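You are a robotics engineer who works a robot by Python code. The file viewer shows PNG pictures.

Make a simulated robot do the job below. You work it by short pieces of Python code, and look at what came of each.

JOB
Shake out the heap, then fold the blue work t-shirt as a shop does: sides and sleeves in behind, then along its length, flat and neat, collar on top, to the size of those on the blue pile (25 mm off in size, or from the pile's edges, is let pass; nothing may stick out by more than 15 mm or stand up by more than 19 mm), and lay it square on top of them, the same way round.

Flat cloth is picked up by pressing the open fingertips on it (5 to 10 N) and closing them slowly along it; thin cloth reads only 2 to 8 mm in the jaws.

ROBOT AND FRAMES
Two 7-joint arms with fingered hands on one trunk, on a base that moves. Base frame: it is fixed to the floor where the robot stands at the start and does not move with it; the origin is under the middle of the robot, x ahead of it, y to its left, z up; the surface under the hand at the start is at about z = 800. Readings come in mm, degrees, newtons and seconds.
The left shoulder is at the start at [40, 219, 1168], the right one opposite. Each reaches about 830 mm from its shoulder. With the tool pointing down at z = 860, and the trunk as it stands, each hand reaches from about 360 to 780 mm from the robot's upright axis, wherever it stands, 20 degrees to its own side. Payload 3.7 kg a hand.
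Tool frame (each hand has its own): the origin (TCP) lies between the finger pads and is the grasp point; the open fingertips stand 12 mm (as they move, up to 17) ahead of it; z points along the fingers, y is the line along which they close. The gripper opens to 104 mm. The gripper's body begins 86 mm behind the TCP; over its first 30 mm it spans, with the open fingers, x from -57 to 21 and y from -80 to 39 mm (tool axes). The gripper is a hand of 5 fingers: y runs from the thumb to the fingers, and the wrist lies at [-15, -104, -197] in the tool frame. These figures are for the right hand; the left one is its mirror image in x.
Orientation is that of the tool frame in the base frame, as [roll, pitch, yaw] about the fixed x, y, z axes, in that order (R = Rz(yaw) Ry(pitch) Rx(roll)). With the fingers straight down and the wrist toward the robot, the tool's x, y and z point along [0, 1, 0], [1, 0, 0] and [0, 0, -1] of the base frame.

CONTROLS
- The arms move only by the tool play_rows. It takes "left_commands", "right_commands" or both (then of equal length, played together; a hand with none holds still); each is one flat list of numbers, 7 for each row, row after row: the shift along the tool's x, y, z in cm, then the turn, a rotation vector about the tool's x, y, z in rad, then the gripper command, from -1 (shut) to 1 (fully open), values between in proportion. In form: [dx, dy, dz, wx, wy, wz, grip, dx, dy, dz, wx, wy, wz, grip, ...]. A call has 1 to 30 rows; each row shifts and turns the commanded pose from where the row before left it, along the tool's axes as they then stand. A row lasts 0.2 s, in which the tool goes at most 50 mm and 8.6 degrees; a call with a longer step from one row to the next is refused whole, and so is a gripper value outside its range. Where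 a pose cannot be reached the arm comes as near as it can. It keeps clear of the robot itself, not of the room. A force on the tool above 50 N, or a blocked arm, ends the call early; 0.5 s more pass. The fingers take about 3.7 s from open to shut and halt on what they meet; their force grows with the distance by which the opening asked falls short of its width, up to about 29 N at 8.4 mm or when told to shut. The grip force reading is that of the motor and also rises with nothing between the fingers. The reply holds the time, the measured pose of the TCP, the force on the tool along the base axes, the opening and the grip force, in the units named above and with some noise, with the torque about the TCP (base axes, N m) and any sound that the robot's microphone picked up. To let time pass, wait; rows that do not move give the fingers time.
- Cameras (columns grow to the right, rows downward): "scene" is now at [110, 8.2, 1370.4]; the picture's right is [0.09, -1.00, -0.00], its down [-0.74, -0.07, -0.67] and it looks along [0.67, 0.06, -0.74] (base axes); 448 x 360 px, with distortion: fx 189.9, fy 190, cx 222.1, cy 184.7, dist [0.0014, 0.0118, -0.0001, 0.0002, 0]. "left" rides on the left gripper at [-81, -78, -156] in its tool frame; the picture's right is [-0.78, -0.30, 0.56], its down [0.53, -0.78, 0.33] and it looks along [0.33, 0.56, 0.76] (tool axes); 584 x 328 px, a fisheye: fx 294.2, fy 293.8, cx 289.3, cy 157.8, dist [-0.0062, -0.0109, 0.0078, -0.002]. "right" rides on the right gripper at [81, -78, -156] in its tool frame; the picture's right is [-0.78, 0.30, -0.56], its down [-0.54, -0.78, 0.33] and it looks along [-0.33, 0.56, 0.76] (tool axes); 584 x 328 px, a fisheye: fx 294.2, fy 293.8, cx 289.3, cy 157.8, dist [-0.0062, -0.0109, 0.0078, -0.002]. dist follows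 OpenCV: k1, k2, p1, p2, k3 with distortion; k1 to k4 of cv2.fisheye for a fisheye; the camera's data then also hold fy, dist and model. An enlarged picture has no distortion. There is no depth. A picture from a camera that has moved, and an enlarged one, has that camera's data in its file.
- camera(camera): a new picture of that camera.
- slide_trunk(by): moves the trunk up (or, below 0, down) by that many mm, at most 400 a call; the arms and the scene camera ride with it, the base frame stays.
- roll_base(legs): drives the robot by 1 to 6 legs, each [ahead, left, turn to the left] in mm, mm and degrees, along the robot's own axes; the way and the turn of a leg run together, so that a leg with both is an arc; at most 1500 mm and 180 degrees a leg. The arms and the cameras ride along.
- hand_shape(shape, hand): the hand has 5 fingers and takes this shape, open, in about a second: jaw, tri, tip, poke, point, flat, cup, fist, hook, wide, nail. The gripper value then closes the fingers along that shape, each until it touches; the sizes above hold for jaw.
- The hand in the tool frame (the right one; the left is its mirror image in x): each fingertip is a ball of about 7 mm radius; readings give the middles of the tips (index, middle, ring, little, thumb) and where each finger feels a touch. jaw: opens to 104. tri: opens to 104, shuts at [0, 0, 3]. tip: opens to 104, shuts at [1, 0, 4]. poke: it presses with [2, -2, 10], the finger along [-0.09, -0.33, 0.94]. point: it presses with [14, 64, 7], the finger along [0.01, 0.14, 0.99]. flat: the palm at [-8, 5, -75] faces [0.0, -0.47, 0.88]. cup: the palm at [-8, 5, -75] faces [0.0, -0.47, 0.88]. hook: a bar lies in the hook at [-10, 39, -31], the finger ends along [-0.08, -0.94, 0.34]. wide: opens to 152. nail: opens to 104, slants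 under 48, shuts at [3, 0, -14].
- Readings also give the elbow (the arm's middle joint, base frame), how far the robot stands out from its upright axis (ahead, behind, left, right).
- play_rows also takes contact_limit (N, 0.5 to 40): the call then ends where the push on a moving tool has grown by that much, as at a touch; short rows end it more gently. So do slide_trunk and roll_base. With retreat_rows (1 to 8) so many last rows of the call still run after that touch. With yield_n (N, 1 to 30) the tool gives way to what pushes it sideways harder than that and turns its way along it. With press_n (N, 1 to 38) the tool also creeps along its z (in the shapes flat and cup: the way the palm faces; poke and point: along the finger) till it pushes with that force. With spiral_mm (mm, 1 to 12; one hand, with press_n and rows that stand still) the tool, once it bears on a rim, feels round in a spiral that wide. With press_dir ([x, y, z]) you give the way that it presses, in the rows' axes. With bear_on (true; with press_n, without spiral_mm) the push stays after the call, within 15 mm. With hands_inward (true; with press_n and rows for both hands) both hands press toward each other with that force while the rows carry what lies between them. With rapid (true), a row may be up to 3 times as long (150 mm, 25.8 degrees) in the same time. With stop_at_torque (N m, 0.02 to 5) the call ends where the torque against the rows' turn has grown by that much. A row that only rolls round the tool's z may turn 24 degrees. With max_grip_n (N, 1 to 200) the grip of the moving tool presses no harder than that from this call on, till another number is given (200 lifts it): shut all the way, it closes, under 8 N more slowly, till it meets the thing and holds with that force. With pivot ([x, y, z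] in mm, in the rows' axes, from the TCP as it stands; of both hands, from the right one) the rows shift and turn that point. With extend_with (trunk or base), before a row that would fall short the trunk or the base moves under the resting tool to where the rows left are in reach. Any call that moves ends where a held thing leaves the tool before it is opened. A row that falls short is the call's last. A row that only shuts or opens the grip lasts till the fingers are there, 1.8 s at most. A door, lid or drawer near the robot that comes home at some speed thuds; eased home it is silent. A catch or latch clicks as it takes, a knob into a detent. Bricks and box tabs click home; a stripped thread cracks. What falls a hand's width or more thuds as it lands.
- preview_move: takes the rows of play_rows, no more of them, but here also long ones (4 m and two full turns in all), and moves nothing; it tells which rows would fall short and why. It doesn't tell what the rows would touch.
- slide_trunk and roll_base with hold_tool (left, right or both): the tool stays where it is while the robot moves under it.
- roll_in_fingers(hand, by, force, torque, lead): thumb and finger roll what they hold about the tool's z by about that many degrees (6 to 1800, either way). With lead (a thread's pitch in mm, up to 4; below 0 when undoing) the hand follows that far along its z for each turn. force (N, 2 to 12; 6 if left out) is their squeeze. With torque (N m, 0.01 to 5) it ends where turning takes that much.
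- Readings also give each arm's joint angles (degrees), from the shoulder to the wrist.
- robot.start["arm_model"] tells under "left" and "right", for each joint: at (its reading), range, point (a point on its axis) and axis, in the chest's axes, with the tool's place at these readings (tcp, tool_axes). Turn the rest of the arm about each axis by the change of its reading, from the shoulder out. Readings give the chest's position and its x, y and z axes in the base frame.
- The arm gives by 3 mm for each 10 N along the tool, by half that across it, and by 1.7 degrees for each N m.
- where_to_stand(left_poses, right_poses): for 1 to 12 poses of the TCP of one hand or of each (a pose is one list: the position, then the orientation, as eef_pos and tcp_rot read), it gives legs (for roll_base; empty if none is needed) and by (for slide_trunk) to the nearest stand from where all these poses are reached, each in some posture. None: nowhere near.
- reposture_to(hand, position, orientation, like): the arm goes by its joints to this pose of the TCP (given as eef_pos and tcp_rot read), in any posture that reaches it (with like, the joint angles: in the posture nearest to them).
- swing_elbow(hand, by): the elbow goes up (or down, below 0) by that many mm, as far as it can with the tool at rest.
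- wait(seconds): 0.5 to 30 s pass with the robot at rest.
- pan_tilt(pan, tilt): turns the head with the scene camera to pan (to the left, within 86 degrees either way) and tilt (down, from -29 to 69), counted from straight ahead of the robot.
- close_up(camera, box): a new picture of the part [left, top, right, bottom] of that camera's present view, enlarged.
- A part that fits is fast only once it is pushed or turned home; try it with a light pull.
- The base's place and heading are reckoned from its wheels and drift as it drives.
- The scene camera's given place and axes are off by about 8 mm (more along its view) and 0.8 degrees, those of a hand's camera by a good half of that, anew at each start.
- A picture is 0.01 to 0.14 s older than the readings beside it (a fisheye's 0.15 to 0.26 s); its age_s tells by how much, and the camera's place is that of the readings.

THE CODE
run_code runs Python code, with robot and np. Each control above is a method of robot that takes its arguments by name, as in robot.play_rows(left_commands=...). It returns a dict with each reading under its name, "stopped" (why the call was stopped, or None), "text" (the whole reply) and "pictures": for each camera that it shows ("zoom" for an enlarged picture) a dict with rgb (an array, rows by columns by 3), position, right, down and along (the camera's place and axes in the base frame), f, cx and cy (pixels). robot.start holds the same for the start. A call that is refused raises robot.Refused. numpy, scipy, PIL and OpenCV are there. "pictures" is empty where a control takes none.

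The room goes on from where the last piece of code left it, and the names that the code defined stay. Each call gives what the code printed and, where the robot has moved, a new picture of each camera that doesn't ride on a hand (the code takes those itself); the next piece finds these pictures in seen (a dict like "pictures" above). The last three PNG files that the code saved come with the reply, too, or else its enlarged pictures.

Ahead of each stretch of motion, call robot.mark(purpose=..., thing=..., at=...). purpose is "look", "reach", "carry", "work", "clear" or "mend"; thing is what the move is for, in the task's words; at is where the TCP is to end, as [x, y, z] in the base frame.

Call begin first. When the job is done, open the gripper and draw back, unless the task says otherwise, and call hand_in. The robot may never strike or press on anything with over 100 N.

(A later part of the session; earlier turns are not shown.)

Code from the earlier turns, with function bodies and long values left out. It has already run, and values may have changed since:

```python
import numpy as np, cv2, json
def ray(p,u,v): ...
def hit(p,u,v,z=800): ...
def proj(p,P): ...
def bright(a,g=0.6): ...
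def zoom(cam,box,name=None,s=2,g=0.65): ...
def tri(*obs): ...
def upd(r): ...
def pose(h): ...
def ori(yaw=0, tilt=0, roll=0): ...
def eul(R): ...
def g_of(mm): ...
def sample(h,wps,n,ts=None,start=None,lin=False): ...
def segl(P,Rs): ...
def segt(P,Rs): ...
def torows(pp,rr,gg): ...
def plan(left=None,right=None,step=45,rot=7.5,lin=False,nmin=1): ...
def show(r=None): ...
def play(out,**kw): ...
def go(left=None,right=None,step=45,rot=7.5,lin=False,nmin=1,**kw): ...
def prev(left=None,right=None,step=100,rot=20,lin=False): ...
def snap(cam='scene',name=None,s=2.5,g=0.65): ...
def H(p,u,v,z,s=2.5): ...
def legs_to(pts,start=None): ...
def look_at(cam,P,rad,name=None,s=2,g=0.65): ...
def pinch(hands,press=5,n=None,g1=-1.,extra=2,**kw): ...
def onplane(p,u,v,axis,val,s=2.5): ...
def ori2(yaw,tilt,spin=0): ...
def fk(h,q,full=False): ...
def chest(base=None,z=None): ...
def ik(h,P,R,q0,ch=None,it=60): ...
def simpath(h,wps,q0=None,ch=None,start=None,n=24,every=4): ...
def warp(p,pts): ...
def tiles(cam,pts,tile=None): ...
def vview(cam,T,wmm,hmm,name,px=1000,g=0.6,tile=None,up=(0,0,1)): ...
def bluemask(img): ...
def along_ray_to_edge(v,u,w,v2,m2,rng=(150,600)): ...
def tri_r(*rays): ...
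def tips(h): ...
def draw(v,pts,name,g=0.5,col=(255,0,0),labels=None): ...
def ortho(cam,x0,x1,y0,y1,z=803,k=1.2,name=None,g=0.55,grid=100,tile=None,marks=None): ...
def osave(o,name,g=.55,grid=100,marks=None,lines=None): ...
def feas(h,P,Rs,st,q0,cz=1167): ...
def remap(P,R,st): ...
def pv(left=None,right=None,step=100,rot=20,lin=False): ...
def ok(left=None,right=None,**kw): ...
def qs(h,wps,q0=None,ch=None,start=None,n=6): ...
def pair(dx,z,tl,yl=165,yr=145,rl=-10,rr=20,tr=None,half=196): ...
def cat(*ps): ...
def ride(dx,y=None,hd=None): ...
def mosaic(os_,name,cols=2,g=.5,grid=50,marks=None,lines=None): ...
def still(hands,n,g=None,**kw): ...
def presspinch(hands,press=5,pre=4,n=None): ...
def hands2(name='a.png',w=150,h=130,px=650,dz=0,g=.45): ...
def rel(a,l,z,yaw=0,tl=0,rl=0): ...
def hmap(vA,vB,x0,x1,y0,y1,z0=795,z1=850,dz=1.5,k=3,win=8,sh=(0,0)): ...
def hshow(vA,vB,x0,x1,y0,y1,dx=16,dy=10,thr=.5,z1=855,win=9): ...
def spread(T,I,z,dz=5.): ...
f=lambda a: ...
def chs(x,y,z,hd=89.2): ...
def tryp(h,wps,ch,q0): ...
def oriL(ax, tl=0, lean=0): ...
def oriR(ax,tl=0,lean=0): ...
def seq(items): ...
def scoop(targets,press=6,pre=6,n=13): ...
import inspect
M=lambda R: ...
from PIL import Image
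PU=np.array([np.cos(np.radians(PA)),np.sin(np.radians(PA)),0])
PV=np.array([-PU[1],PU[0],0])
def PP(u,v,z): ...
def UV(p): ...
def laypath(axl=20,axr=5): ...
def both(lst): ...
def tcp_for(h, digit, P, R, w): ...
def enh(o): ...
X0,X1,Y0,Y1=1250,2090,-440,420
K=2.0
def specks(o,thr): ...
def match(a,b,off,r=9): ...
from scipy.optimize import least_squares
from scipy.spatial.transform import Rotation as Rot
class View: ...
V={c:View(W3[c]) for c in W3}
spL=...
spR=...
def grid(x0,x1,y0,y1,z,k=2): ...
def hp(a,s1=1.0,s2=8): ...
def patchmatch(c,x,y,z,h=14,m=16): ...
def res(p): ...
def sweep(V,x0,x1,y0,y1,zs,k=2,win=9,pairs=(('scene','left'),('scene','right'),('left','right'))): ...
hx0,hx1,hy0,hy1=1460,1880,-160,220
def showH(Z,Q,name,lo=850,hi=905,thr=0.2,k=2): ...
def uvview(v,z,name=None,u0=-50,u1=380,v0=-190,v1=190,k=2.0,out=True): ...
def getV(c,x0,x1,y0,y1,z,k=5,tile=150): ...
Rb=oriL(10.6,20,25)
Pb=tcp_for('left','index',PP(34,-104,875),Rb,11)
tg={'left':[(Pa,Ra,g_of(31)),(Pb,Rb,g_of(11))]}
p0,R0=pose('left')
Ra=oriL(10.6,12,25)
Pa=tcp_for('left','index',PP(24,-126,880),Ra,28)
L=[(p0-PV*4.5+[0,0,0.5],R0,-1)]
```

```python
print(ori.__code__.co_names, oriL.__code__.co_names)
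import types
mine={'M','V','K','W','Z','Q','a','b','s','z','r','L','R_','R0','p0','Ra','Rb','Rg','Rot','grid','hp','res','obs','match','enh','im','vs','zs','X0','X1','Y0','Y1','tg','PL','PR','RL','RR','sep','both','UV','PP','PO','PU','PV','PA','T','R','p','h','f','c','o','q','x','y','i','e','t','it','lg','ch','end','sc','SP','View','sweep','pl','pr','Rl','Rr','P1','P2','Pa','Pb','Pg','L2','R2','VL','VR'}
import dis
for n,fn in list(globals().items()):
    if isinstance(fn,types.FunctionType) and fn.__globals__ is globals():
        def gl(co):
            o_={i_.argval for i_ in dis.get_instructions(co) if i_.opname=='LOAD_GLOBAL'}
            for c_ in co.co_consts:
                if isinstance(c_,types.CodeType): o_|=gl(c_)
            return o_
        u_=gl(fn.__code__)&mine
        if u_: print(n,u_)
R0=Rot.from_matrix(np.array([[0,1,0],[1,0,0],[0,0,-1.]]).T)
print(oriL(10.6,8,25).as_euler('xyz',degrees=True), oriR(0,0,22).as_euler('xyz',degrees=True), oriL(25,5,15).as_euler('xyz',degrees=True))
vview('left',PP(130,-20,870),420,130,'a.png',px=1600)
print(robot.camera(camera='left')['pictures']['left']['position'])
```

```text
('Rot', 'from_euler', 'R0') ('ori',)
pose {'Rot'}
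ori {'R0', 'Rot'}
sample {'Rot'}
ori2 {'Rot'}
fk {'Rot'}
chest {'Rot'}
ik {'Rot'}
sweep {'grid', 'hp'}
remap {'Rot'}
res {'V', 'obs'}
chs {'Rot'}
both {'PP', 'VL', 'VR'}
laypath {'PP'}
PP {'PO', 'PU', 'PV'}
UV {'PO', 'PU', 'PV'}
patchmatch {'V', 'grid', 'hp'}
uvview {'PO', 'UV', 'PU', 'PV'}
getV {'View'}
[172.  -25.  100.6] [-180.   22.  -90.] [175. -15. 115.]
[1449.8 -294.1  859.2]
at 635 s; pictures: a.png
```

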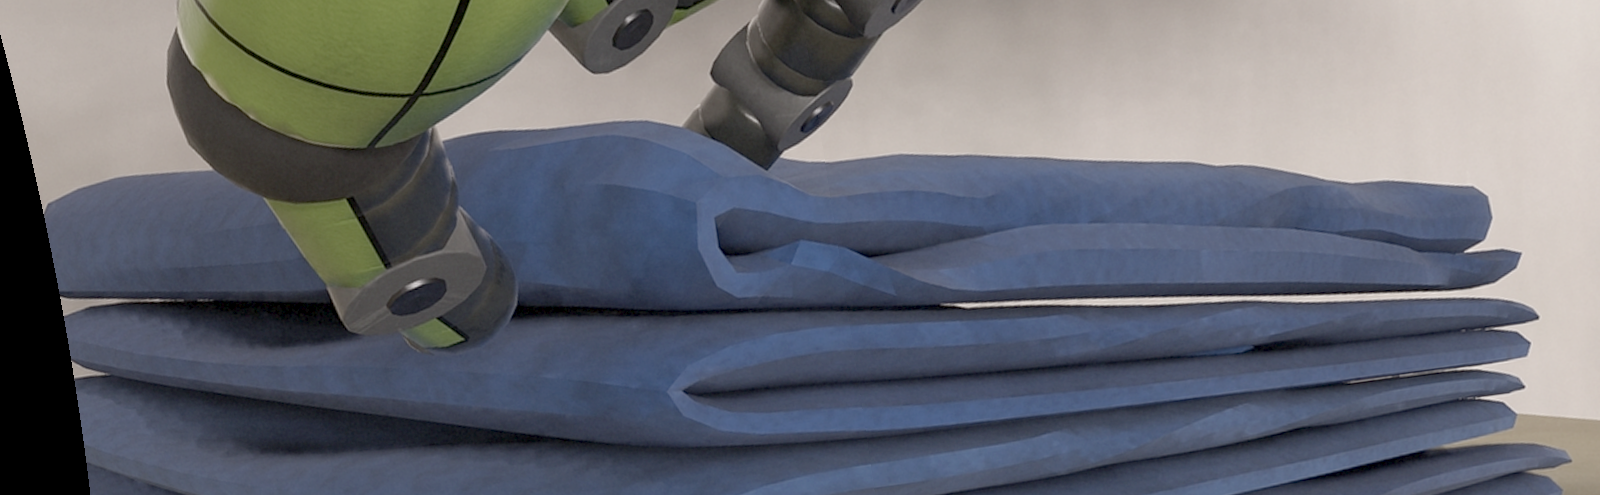

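```python
pl,Rl=pose('left')
L=[(pl+[-3,-2,22],Rl,g_of(28)),(np.array([1520,-95,960.]),oriL(14,12,28),g_of(45)),(np.array([1540,30,1080.]),oriL(22,5,14),g_of(60))]
if ok(left=L):
    robot.mark(purpose='clear',thing='folded blue t-shirt on the blue pile',at=[float(x) for x in L[-1][0]])
    go(left=L,step=30,rot=6)
    show()
    W4={c:ortho(c,X0,X1,Y0,Y1,z=799,k=K,grid=50,tile=170) for c in ['scene','left','right']}
    V2={c:View(W4[c]) for c in W4}
    Image.fromarray(np.concatenate([uvview(V2['left'],880),uvview(V2['scene'],880)],1)).save('a.png')
    vview('scene',PP(165,-10,860),460,330,'b.png',px=1300)
```

```text
every row is in reach
L p=[1541.3   29.1 1081. ] rot=[174.6 -14.1 111.9] F=[-0.3 -0.1 -0.2] open=60.0 gf=0.0 elbow=[1343.1 -324.1 1245.1]
   q=[-51.6 128.8  53.5  71.5 138.2 -55.4 -57.9]
R p=[1927.3  -70.2 1010.8] rot=[-179.8   22.   -89.9] F=[ 1.2 -0.2  0.4] open=41.2 gf=0.0 elbow=[2184.  -365.8 1107.8]
   q=[ 85.2  33.7 -67.5  82.6 101.5 -70.9 -60.3]
t=638.6 base=[1758.7, -610.9, 80.3] chest=[1755.9, -608.4, 1122.4] out=[640.0, 370.0, 530.0, 460.0] head=[-0.1, 55.0] stopped=None
at 639 s; pictures: scene, a.png, b.png
```

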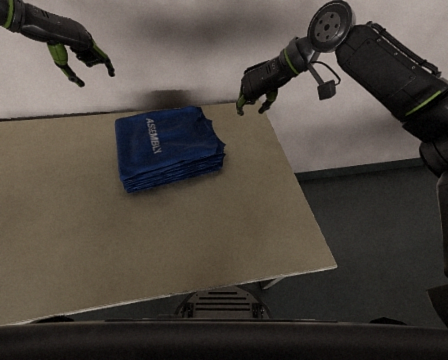

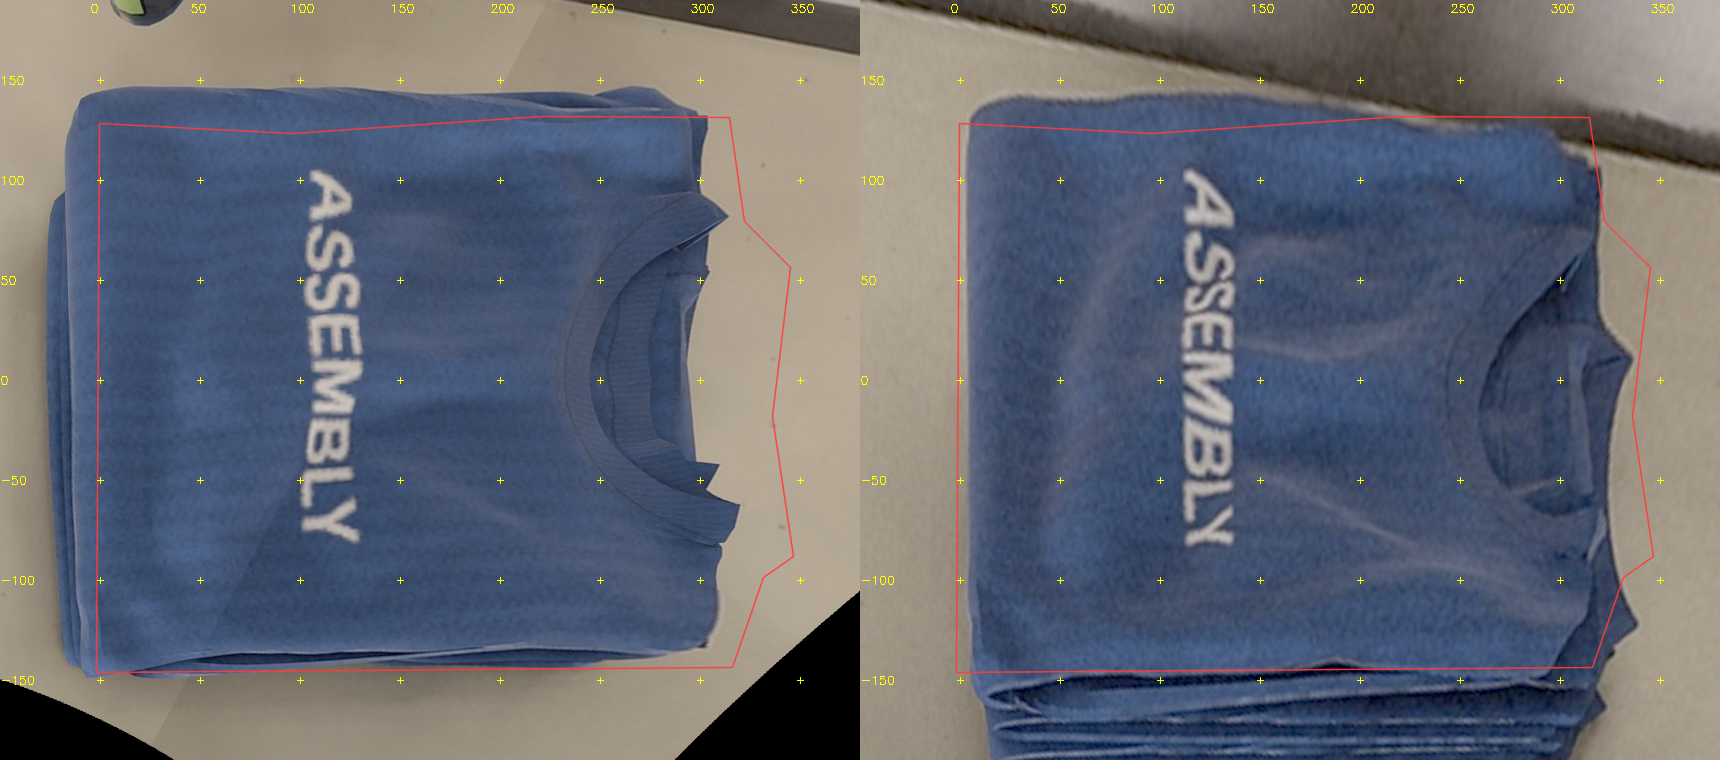

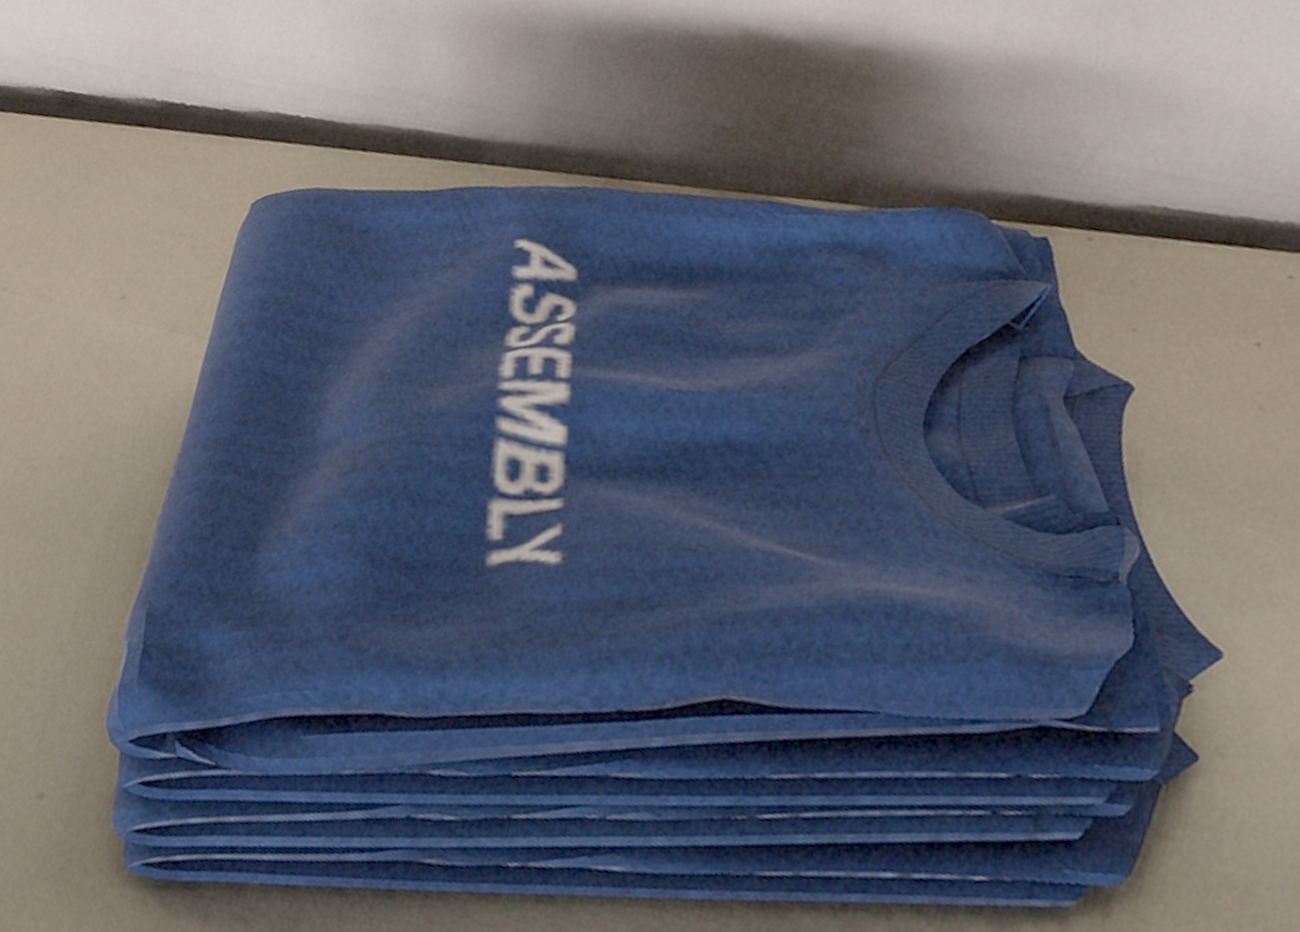

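```python
world=np.unique(np.r_[spL[:,:2],spR[:,:2]],axis=0)
SP2={c:specks(W4[c],0.03 if c=='scene' else 0.022) for c in W4}
mm={}
for c,off in [('scene',(3,1)),('left',(-8,5)),('right',(1,13))]:
    m=match(np.c_[world,np.ones(len(world))],SP2[c],np.array(off),r=10); mm[c]=m; print(c); print(m[:,:4])
```

```text
scene
[[1749.5 -193.5    9.5   -4. ]
 [1828.5  292.     0.     0. ]
 [1902.   223.    -0.5   -0.5]
 [1918.5  278.     0.     0.5]
 [1922.  -266.     0.     0.5]
 [1924.  -199.    -0.5    0. ]
 [1925.5   17.5    0.    -0.5]
 [1928.5  108.    -0.5   -0.5]
 [1935.5   68.5    0.    -0.5]
 [1951.5    8.5   -0.5   -0.5]
 [2009.5 -115.     0.     0. ]
 [2014.    98.     0.     0.5]
 [2040.  -139.     0.    -0.5]
 [2063.5 -123.5    0.     0.5]]
left
[[1749.5 -193.5   -7.5    3. ]
 [1860.5 -180.5   -6.     5. ]
 [1902.   223.    -9.5   14.5]
 [1928.5  108.    -7.5   11.5]
 [1935.5   68.5   -7.    10.5]
 [1951.5    8.5   -6.     9. ]
 [1968.5  140.    -6.5   13.5]
 [2014.    98.    -5.    13. ]]
right
[[1749.5 -193.5   -0.5    6. ]
 [1828.5  292.    -2.    18.5]
 [1860.5 -180.5    0.5    7.5]
 [1880.   -21.5   -1.5   11. ]
 [1918.5  278.    -3.5   21. ]
 [1922.  -266.     3.5    6.5]
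 [1924.  -199.     2.5    7. ]
 [1925.5   17.5    0.5   12.5]
 [1928.5  108.    -1.5   15. ]
 [1935.5   68.5   -0.5   13.5]
 [1951.5    8.5    0.5   12. ]
 [1968.5  140.    -1.    17. ]
 [2009.5 -115.     3.    10. ]
 [2020.5 -205.     4.     8. ]
 [2040.  -139.     4.     9. ]
 [2063.5 -123.5    4.5   10. ]]
at 639 s; pictures: none, as the robot has not moved
```

```python
sL=mm['left'][:,:4]; sR=mm['right'][:,:4]
for c in ['left','right']:
    sp=mm[c][:,:4]
    f=lambda p: np.r_[p[:3]/1.5,p[3:]/8,((V2[c].plane(np.c_[sp[:,:2],np.full(len(sp),799.)],p[:3]/100,p[3:])-sp[:,:2]-sp[:,2:])/0.7).ravel()]
    s_=least_squares(f,np.zeros(6),loss='soft_l1'); V2[c].r=s_.x[:3]/100; V2[c].t=s_.x[3:]
Vold=V; V=V2
obs=[]
for (x,y,z) in [(1612,112,884),(1617,88,882),(1622,62,882),(1626,38,882),(1631,12,880),(1638,-28,882),(1645,-54,882)]:
    o={'scene':V['scene'].plane([x,y,z])}; sc=[]
    for c in ['left','right']:
        q,s_=patchmatch(c,x,y,z); sc.append(round(s_,2))
        if s_>0.6: o[c]=q
    print(sc,end=' ')
    if len(o)>1: obs.append((np.array([x,y,z],float),o))
def res2(p):
    cal={'scene':(np.zeros(3),np.zeros(3)),'left':(p[0:3]/100,p[3:6]),'right':(p[6:9]/100,p[9:12])}
    e=[p[0:3]/1.5,p[6:9]/1.5,p[3:6]/8,p[9:12]/8]
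    for c,sp in [('left',sL),('right',sR)]:
        e.append(((V[c].plane(np.c_[sp[:,:2],np.full(len(sp),799.)],*cal[c])-sp[:,:2]-sp[:,2:])/0.7).ravel())
    for i,(P,o) in enumerate(obs):
        for c in o: e.append((V[c].plane(p[12+3*i:15+3*i],*cal[c])-o[c])/1.0)
    return np.concatenate(e)
s=least_squares(res2,np.r_[np.zeros(12),np.concatenate([o[0] for o in obs])],loss='soft_l1')
print('\n',s.x[:12].round(2), np.abs(s.fun).max()); print(s.x[12:].reshape(-1,3))
V['left'].r=s.x[0:3]/100;V['left'].t=s.x[3:6];V['right'].r=s.x[6:9]/100;V['right'].t=s.x[9:12]
Z,Q=sweep(V,hx0,hx1,hy0,hy1,np.arange(852,912,1.5))
showH(Z,Q,'a.png')
Image.fromarray(np.concatenate([uvview(V['left'],880),uvview(V['left'],862)],1)).save('b.png')
Image.fromarray(np.concatenate([uvview(Vold['scene'],846,v0=-220,v1=100),uvview(V['scene'],846,v0=-220,v1=100)],1)).save('c.png')
```

```text
[0.79, 0.72] [0.62, 0.58] [0.37, 0.35] [0.84, 0.77] [0.38, 0.76] [0.83, 0.72] [0.55, 0.58] 
 [ 0.6 -0.3  1.5 13.8  1.7 -5.9  0.6 -0.1  0.9 -3.6 -6.1 -6.1] 5.337255839096673
[[1614.   103.6  890. ]
 [1617.5   85.9  883.5]
 [1628.8   26.6  890.8]
 [1634.     1.1  889.7]
 [1637.6  -25.4  879.8]]
at 639 s; pictures: a.png, b.png, c.png
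```

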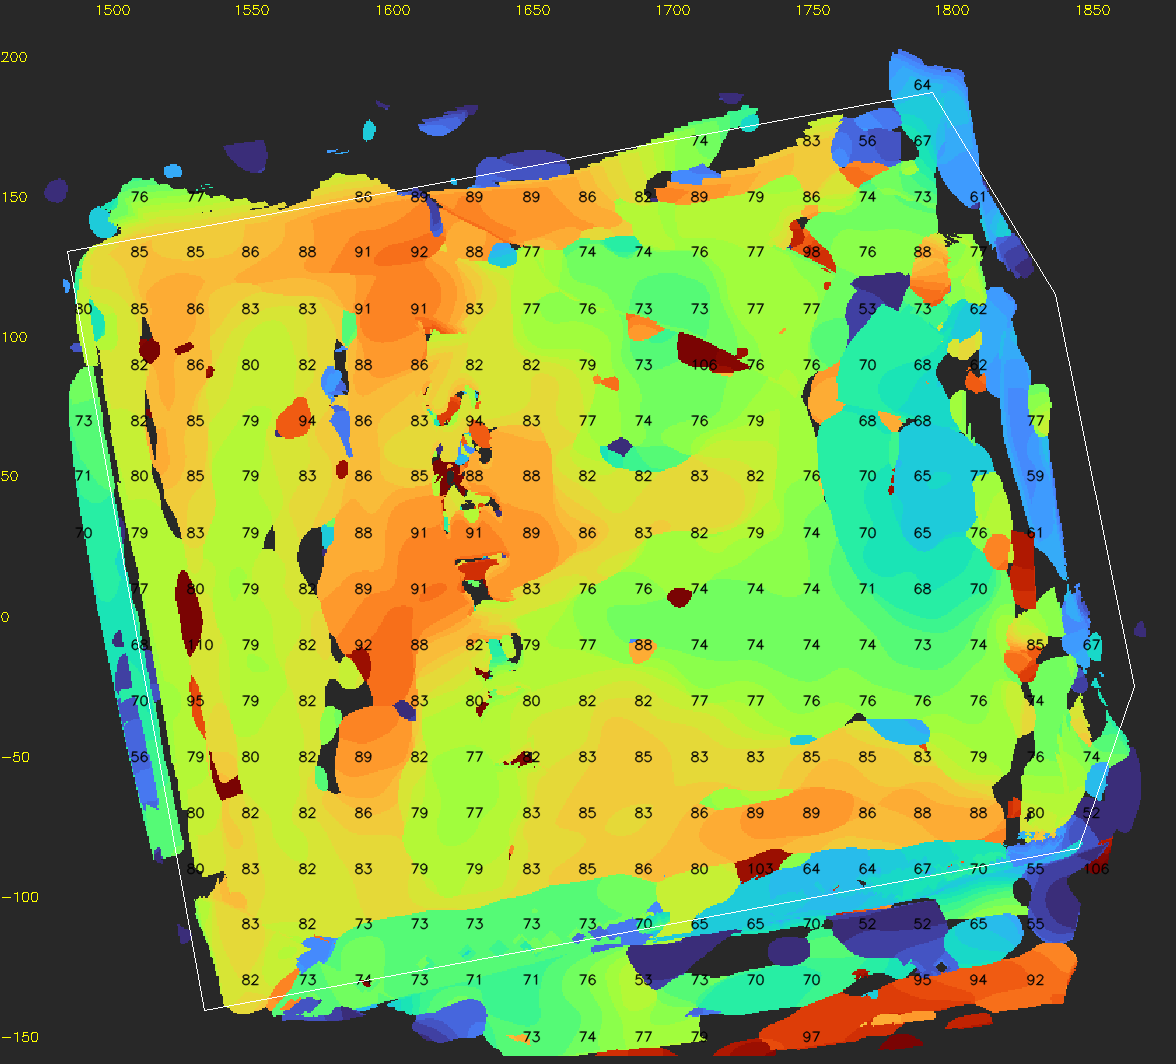

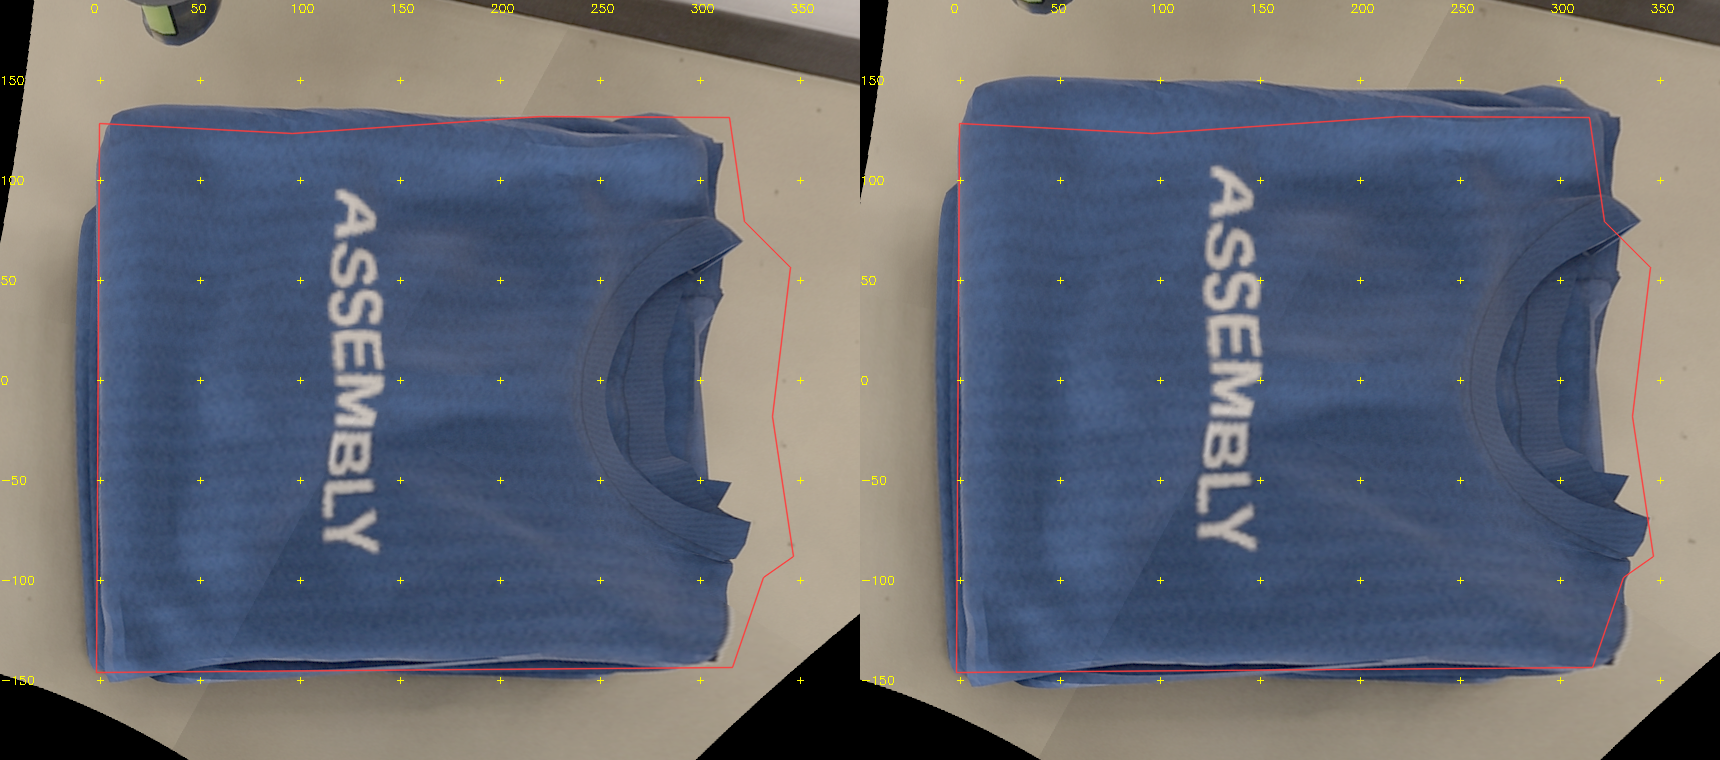

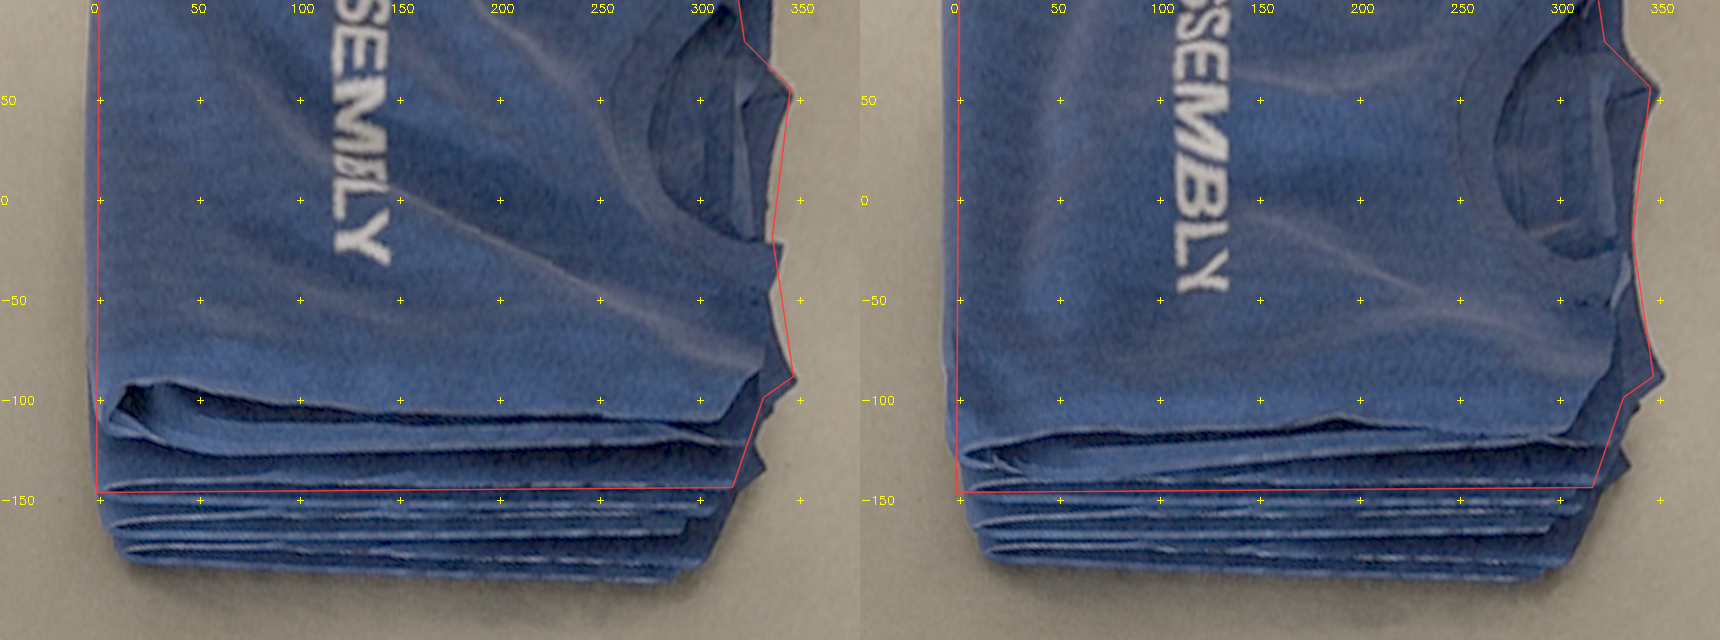

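```python
obs=[o for o in obs if len(o[1])==3]
s=least_squares(res2,np.r_[np.zeros(12),np.concatenate([o[0] for o in obs])],loss='soft_l1')
print(s.x[:12].round(2), np.abs(s.fun).max())
V['left'].r=s.x[0:3]/100;V['left'].t=s.x[3:6];V['right'].r=s.x[6:9]/100;V['right'].t=s.x[9:12]
F={}
for c,(x0,x1,y0,y1) in [('scene',(1740,1920,-150,240)),('left',(1720,1900,-120,240)),('right',(1720,1920,-140,250))]:
    F[c]=getV(c,x0,x1,y0,y1,865,k=4,tile=100); F[c].r=V[c].r; F[c].t=V[c].t
Image.fromarray(np.concatenate([uvview(F[c],865,u0=250,u1=385,v0=-175,v1=165,k=3.6,out=False) for c in F],1)).save('a.png')
for c in F: print(c,UV(F[c].C+F[c].t),(F[c].C+F[c].t)[2])
```

```text
[ 0.6 -0.3  1.5 13.9  1.7 -5.8  0.6 -0.1  0.9 -3.4 -6.  -6. ] 5.32949056940944
scene [ 165.6 -552.3] 1314.1
left [ -15.9 -110.4] 1198.5498141838225
right [ 445.7 -297.9] 1119.4506075176027
at 639 s; pictures: a.png
```

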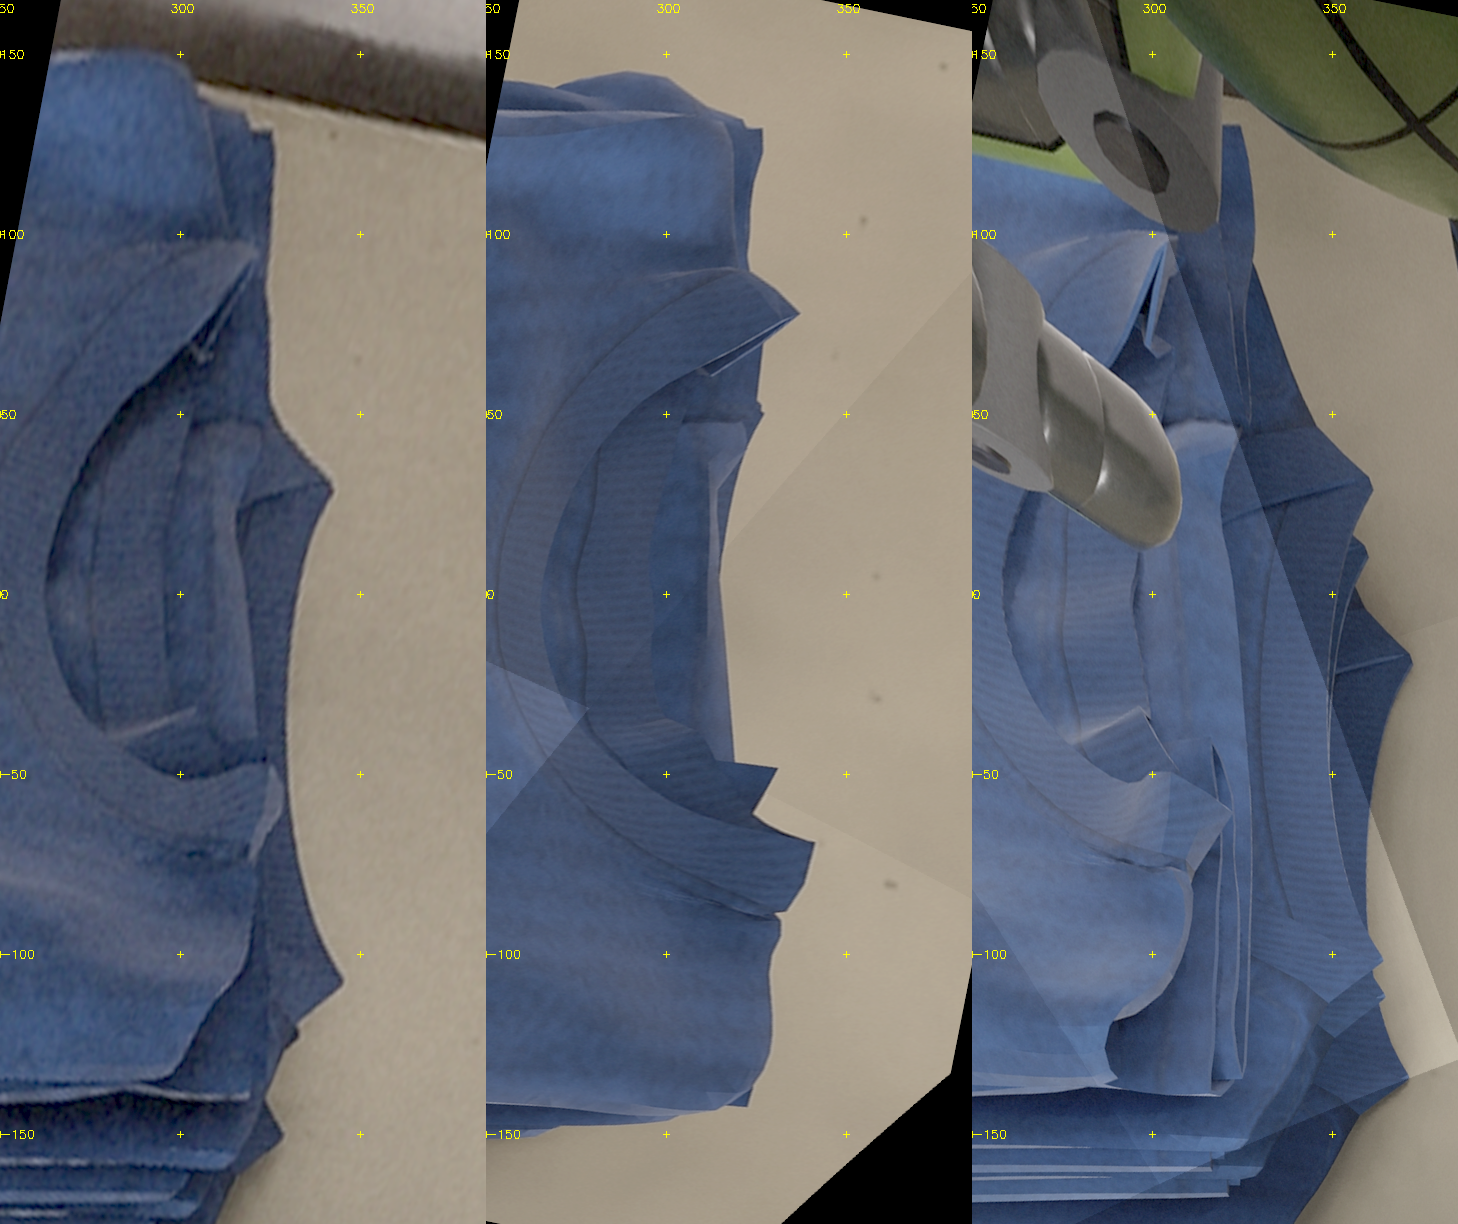

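```python
RLs=oriL(25,-4,33); RRs=oriR(2,4,33)
hovL=tcp_for('left','thumb',PP(281,108,912),RLs,26); hovR=tcp_for('right','index',PP(289,-95,916),RRs,26)
print(hovL,hovR)
L=[(np.array([1690,120,1010.]),oriL(25,2,26),g_of(40)),(hovL,RLs,g_of(26))]
R_=[(np.array([1880,-55,975.]),oriR(1,2,28),g_of(34)),(hovR,RRs,g_of(26))]
print(ok(left=L,right=R_))
print([ (j['range']) for j in robot.start['arm_model']['left']['joints']] if 'joints' in robot.start['arm_model']['left'] else robot.start['arm_model']['left'].keys())
print(qs('left',L+[(tcp_for('left','thumb',PP(281,108,877),RLs,26),RLs,0),(tcp_for('left','thumb',PP(312,108,884),RLs,5),RLs,0)]))
```

```text
[1783.7  167.2  912.9] [1830.8  -39.7  917.9]
left hand would fall short: row 2, 3, 4 (row 2: joint 1, 2 at its end (1 is at the shoulder); short by 20.0 mm and 1.0 degrees
False
dict_keys(['at', 'range', 'point', 'axis', 'slides', 'tcp', 'tool_axes'])
['[-66, 147, 57, 70, 113, -30, -34] e20 elb[1433, -256, 1225]', '[-66, 147, 48, 85, 60, -15, 18] e125 elb[1431, -256, 1222]', '[-66, 147, 45, 86, 49, -14, 30] e141 elb[1431, -256, 1221]', '[-66, 147, 47, 87, 49, -14, 30] e149 elb[1431, -256, 1222]']
at 639 s; pictures: scene
```

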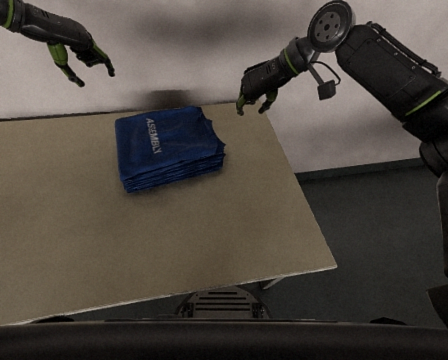

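```python
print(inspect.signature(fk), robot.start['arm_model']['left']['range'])
q0=np.array([-51.6,128.8,53.5,71.5,138.2,-55.4,-57.9])
Pm=np.array([1640,105,1060.]); Rm=oriL(25,3,22)
o=ik('left',Pm,Rm,np.array([89.6,31.3,-49.5,46,81.5,-79,-50.8]))
print(o)
q1=np.array(o[0])
for t in np.linspace(0,1,9):
    f_=fk('left',q0+(q1-q0)*t)
    print(round(t,2),[np.round(x,0) if isinstance(x,np.ndarray) and x.size==3 else (np.round(np.array(x)[3],0) if isinstance(x,(list,np.ndarray)) and np.array(x).shape==(7,3) else '') for x in f_])
```

```text
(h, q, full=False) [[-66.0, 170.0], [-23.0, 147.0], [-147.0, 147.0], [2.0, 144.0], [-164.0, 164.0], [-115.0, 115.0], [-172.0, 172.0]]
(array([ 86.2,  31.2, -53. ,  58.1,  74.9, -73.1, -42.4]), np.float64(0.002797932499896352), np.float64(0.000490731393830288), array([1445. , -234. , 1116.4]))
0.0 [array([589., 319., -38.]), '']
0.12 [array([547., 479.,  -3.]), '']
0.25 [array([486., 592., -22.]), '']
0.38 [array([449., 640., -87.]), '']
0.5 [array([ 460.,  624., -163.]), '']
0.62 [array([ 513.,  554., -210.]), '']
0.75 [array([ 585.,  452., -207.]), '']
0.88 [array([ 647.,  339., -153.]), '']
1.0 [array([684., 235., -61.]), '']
at 639 s; pictures: none, as the robot has not moved
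```

```python
robot.mark(purpose='mend',thing='far shoulder of the folded blue t-shirt (left arm back to its usual posture)',at=[float(x) for x in Pm])
try:
    r=upd(robot.reposture_to(hand='left',position=[float(x) for x in Pm],orientation=[float(x) for x in Rm.as_euler('xyz',degrees=True)],like=[float(x) for x in q1]))
    show()
    L=[(np.array([1750,155,975.]),oriL(25,0,29),g_of(36)),(hovL,RLs,g_of(26))]
    print(ok(left=L,right=R_))
except robot.Refused as e:
    print('refused',e)
```

```text
L p=[1639.8  105.2 1059.7] rot=[176.9 -22.  115.1] F=[-0.2 -0.5  0.1] open=60.0 gf=0.1 elbow=[1445.2 -234.1 1111.1]
   q=[ 84.9  31.3 -50.1  59.7  72.9 -74.6 -41.9]
R p=[1928.4  -69.8 1010.4] rot=[-179.9   21.9  -90. ] F=[ 1.2 -0.4  0. ] open=41.2 gf=0.2 elbow=[2184.  -365.8 1107.8]
   q=[ 85.2  33.7 -67.5  82.6 101.4 -70.9 -60.3]
t=644.3 base=[1758.7, -610.9, 80.3] chest=[1756.9, -607.8, 1122.4] out=[730.0, 370.0, 450.0, 460.0] head=[-0.1, 55.0] stopped=None
every row is in reach
True
at 644 s; pictures: scene
```

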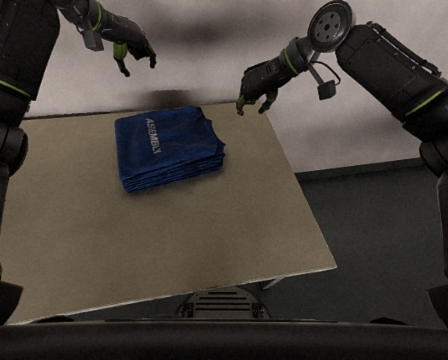

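```python
hovL=tcp_for('left','thumb',PP(281,108,899),RLs,26); hovR=tcp_for('right','index',PP(289,-95,905),RRs,26)
L=[(np.array([1755,157,965.]),oriL(25,-1,30),g_of(34)),(hovL,RLs,g_of(26))]
R_=[(np.array([1860,-48,960.]),oriR(1,2,29),g_of(32)),(hovR,RRs,g_of(26))]
if ok(left=L,right=R_):
    robot.mark(purpose='reach',thing='shoulders of the folded blue t-shirt',at=[float(x) for x in hovL])
    go(left=L,right=R_,step=28)
    show()
    print([(UV(t),t[2].round(1)) for h in ['left','right'] for t in tips(h)[[0,4]]])
    hands2('a.png',w=150,h=120,px=750,dz=-20)
    a=getV('left',1720,1900,40,260,872,k=4,tile=120); b=getV('right',1720,1920,-140,80,872,k=4,tile=120); c_=getV('scene',1720,1920,-140,260,872,k=4,tile=120)
    Image.fromarray(np.concatenate([uvview(a,872,u0=230,u1=370,v0=20,v1=190,k=4,out=False),uvview(c_,872,u0=230,u1=370,v0=20,v1=190,k=4,out=False)],1)).save('b.png')
    Image.fromarray(np.concatenate([uvview(b,872,u0=230,u1=370,v0=-170,v1=0,k=4,out=False),uvview(c_,872,u0=230,u1=370,v0=-170,v1=0,k=4,out=False)],1)).save('c.png')
    for h,v_ in [('left',a),('right',b)]:
        print(h,UV(v_.C),v_.C[2])
        for t in tips(h)[[0,4]]: print('  ',UV(t),'hand',UV(v_.plane(t)),'scene',UV(c_.plane(t)))
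```

```text
every row is in reach
L p=[1783.8  166.4  900.1] rot=[-175.8  -32.7  114.7] F=[-0.5 -0.4 -0.2] open=26.2 gf=0.1 elbow=[1612. -227. 1079.]
   q=[ 80.2   1.  -59.8  24.5  54.4 -47.8 -43.9]
R p=[1830.9  -40.2  906.9] rot=[176.2  32.8 -87.9] F=[ 1.4 -0.3  0.4] open=26.9 gf=0.1 elbow=[2143.1 -349.  1041.2]
   q=[ 72.9  25.1 -72.3  83.5  88.3 -49.5 -64.3]
t=647.7 base=[1758.7, -610.9, 80.3] chest=[1757.4, -607.6, 1121.9] out=[810.0, 370.0, 280.0, 410.0] head=[-0.1, 55.0] stopped=None
[(array([319.9, 119.3]), np.float64(895.7)), (array([280.9, 106.5]), np.float64(900.5)), (array([290.4, -96.2]), np.float64(904.4)), (array([ 331.1, -100.1]), np.float64(902.6))]
left [275.  -55.1] 991.4
   [319.9 119.3] hand [331.1 162.5] scene [328.6 157.3]
   [280.9 106.5] hand [282.7 157.1] scene [288.7 151.9]
right [ 374.4 -260.9] 989.5
   [290.4 -96.2] hand [258.4 -33.5] scene [300.2 -60.2]
   [ 331.1 -100.1] hand [315.9 -43.3] scene [343.3 -66.4]
at 648 s; pictures: scene, a.png, b.png, c.png
```

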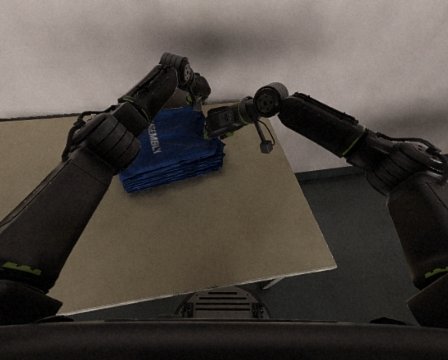

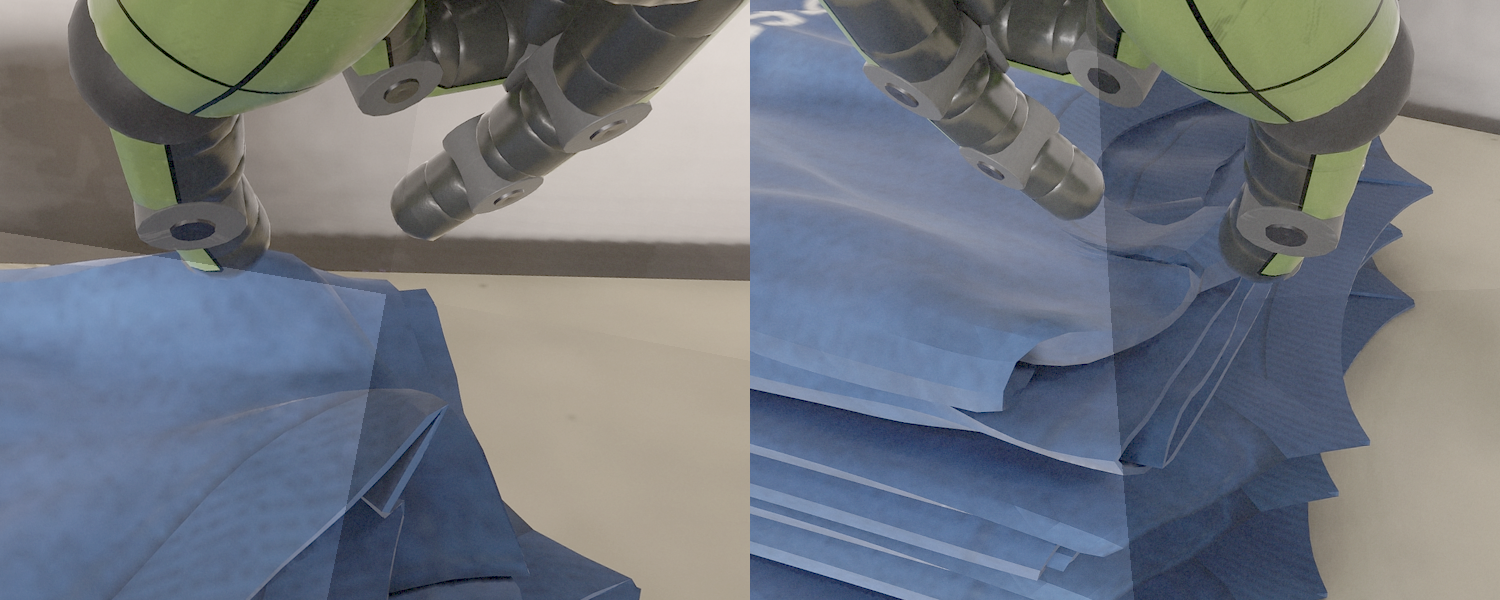

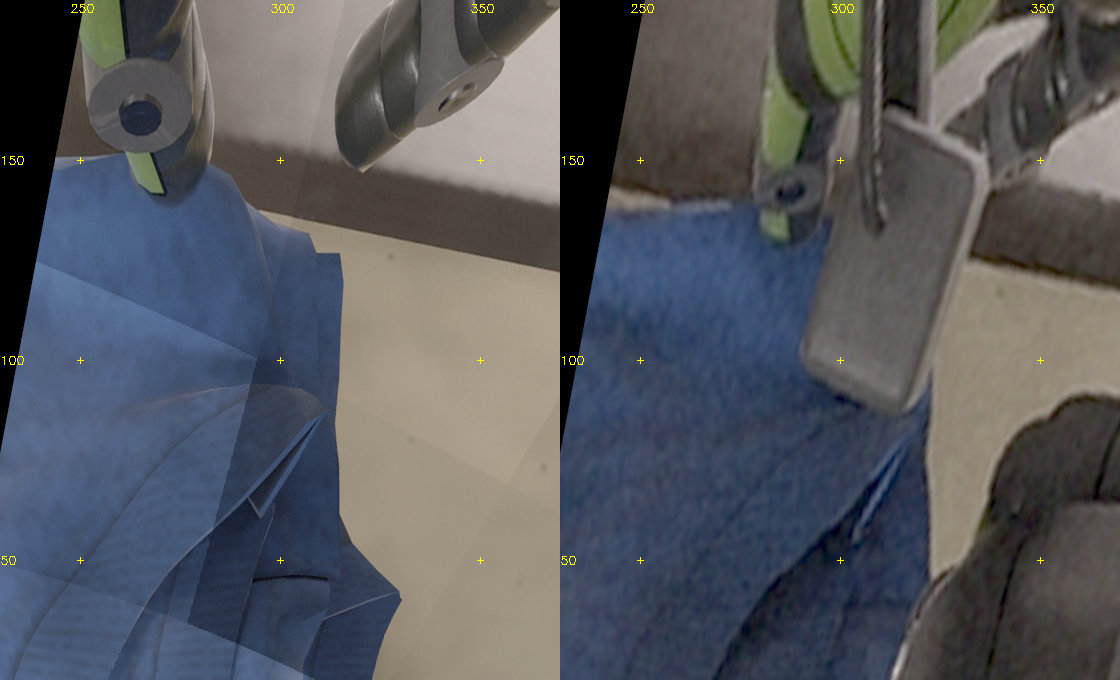

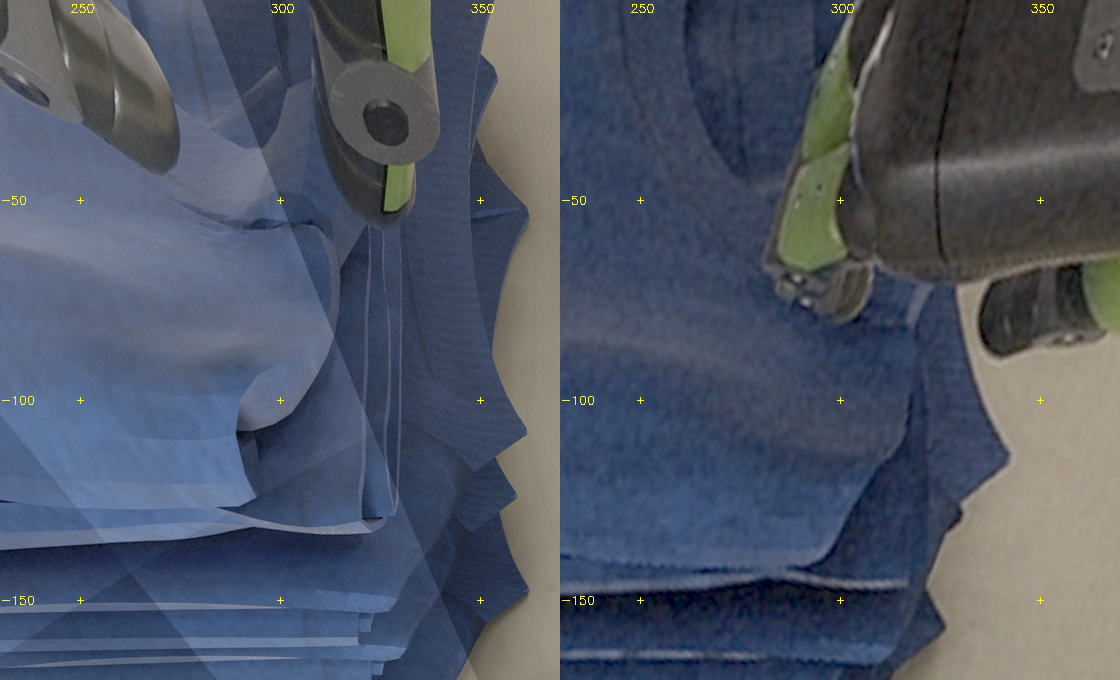

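```python
RLs=oriL(25,-2,33); RRs=oriR(2,4,33)
dL=tcp_for('left','thumb',PP(282,106,877.5),RLs,26); dR=tcp_for('right','index',PP(287,-94,883.5),RRs,26)
L=[(dL,RLs,g_of(26))]; R_=[(dR,RRs,g_of(26))]
if ok(left=L,right=R_):
    robot.mark(purpose='reach',thing='shoulders of the folded blue t-shirt',at=[float(x) for x in dL])
    go(left=L,right=R_,step=8)
    show()
    print([(UV(t),t[2].round(1)) for h in ['left','right'] for t in tips(h)[[0,4]]])
    hands2('a.png',w=110,h=90,px=750,dz=-5)
```

```text
every row is in reach
L p=[1784.7  164.8  879.2] rot=[-177.9  -33.2  115.2] F=[-0.8 -0.2  0.1] open=26.2 gf=0.0 elbow=[1600.  -227.9 1059.9]
   q=[ 76.8   3.2 -59.8  28.8  53.3 -45.1 -42.3]
R p=[1828.7  -38.9  885.5] rot=[175.6  32.8 -88.2] F=[ 1.3 -0.3  0.4] open=26.9 gf=0.0 elbow=[2140.  -350.7 1029.1]
   q=[ 70.4  24.6 -72.4  82.3  87.8 -47.6 -66.2]
t=648.7 base=[1758.7, -610.9, 80.3] chest=[1757.3, -607.6, 1121.9] out=[800.0, 370.0, 300.0, 410.0] head=[-0.1, 55.0] stopped=None
[(array([320.7, 117.4]), np.float64(875.4)), (array([281.4, 105. ]), np.float64(878.9)), (array([288.5, -94.5]), np.float64(883.2)), (array([329.2, -98.4]), np.float64(881.0))]
at 649 s; pictures: scene, a.png
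```

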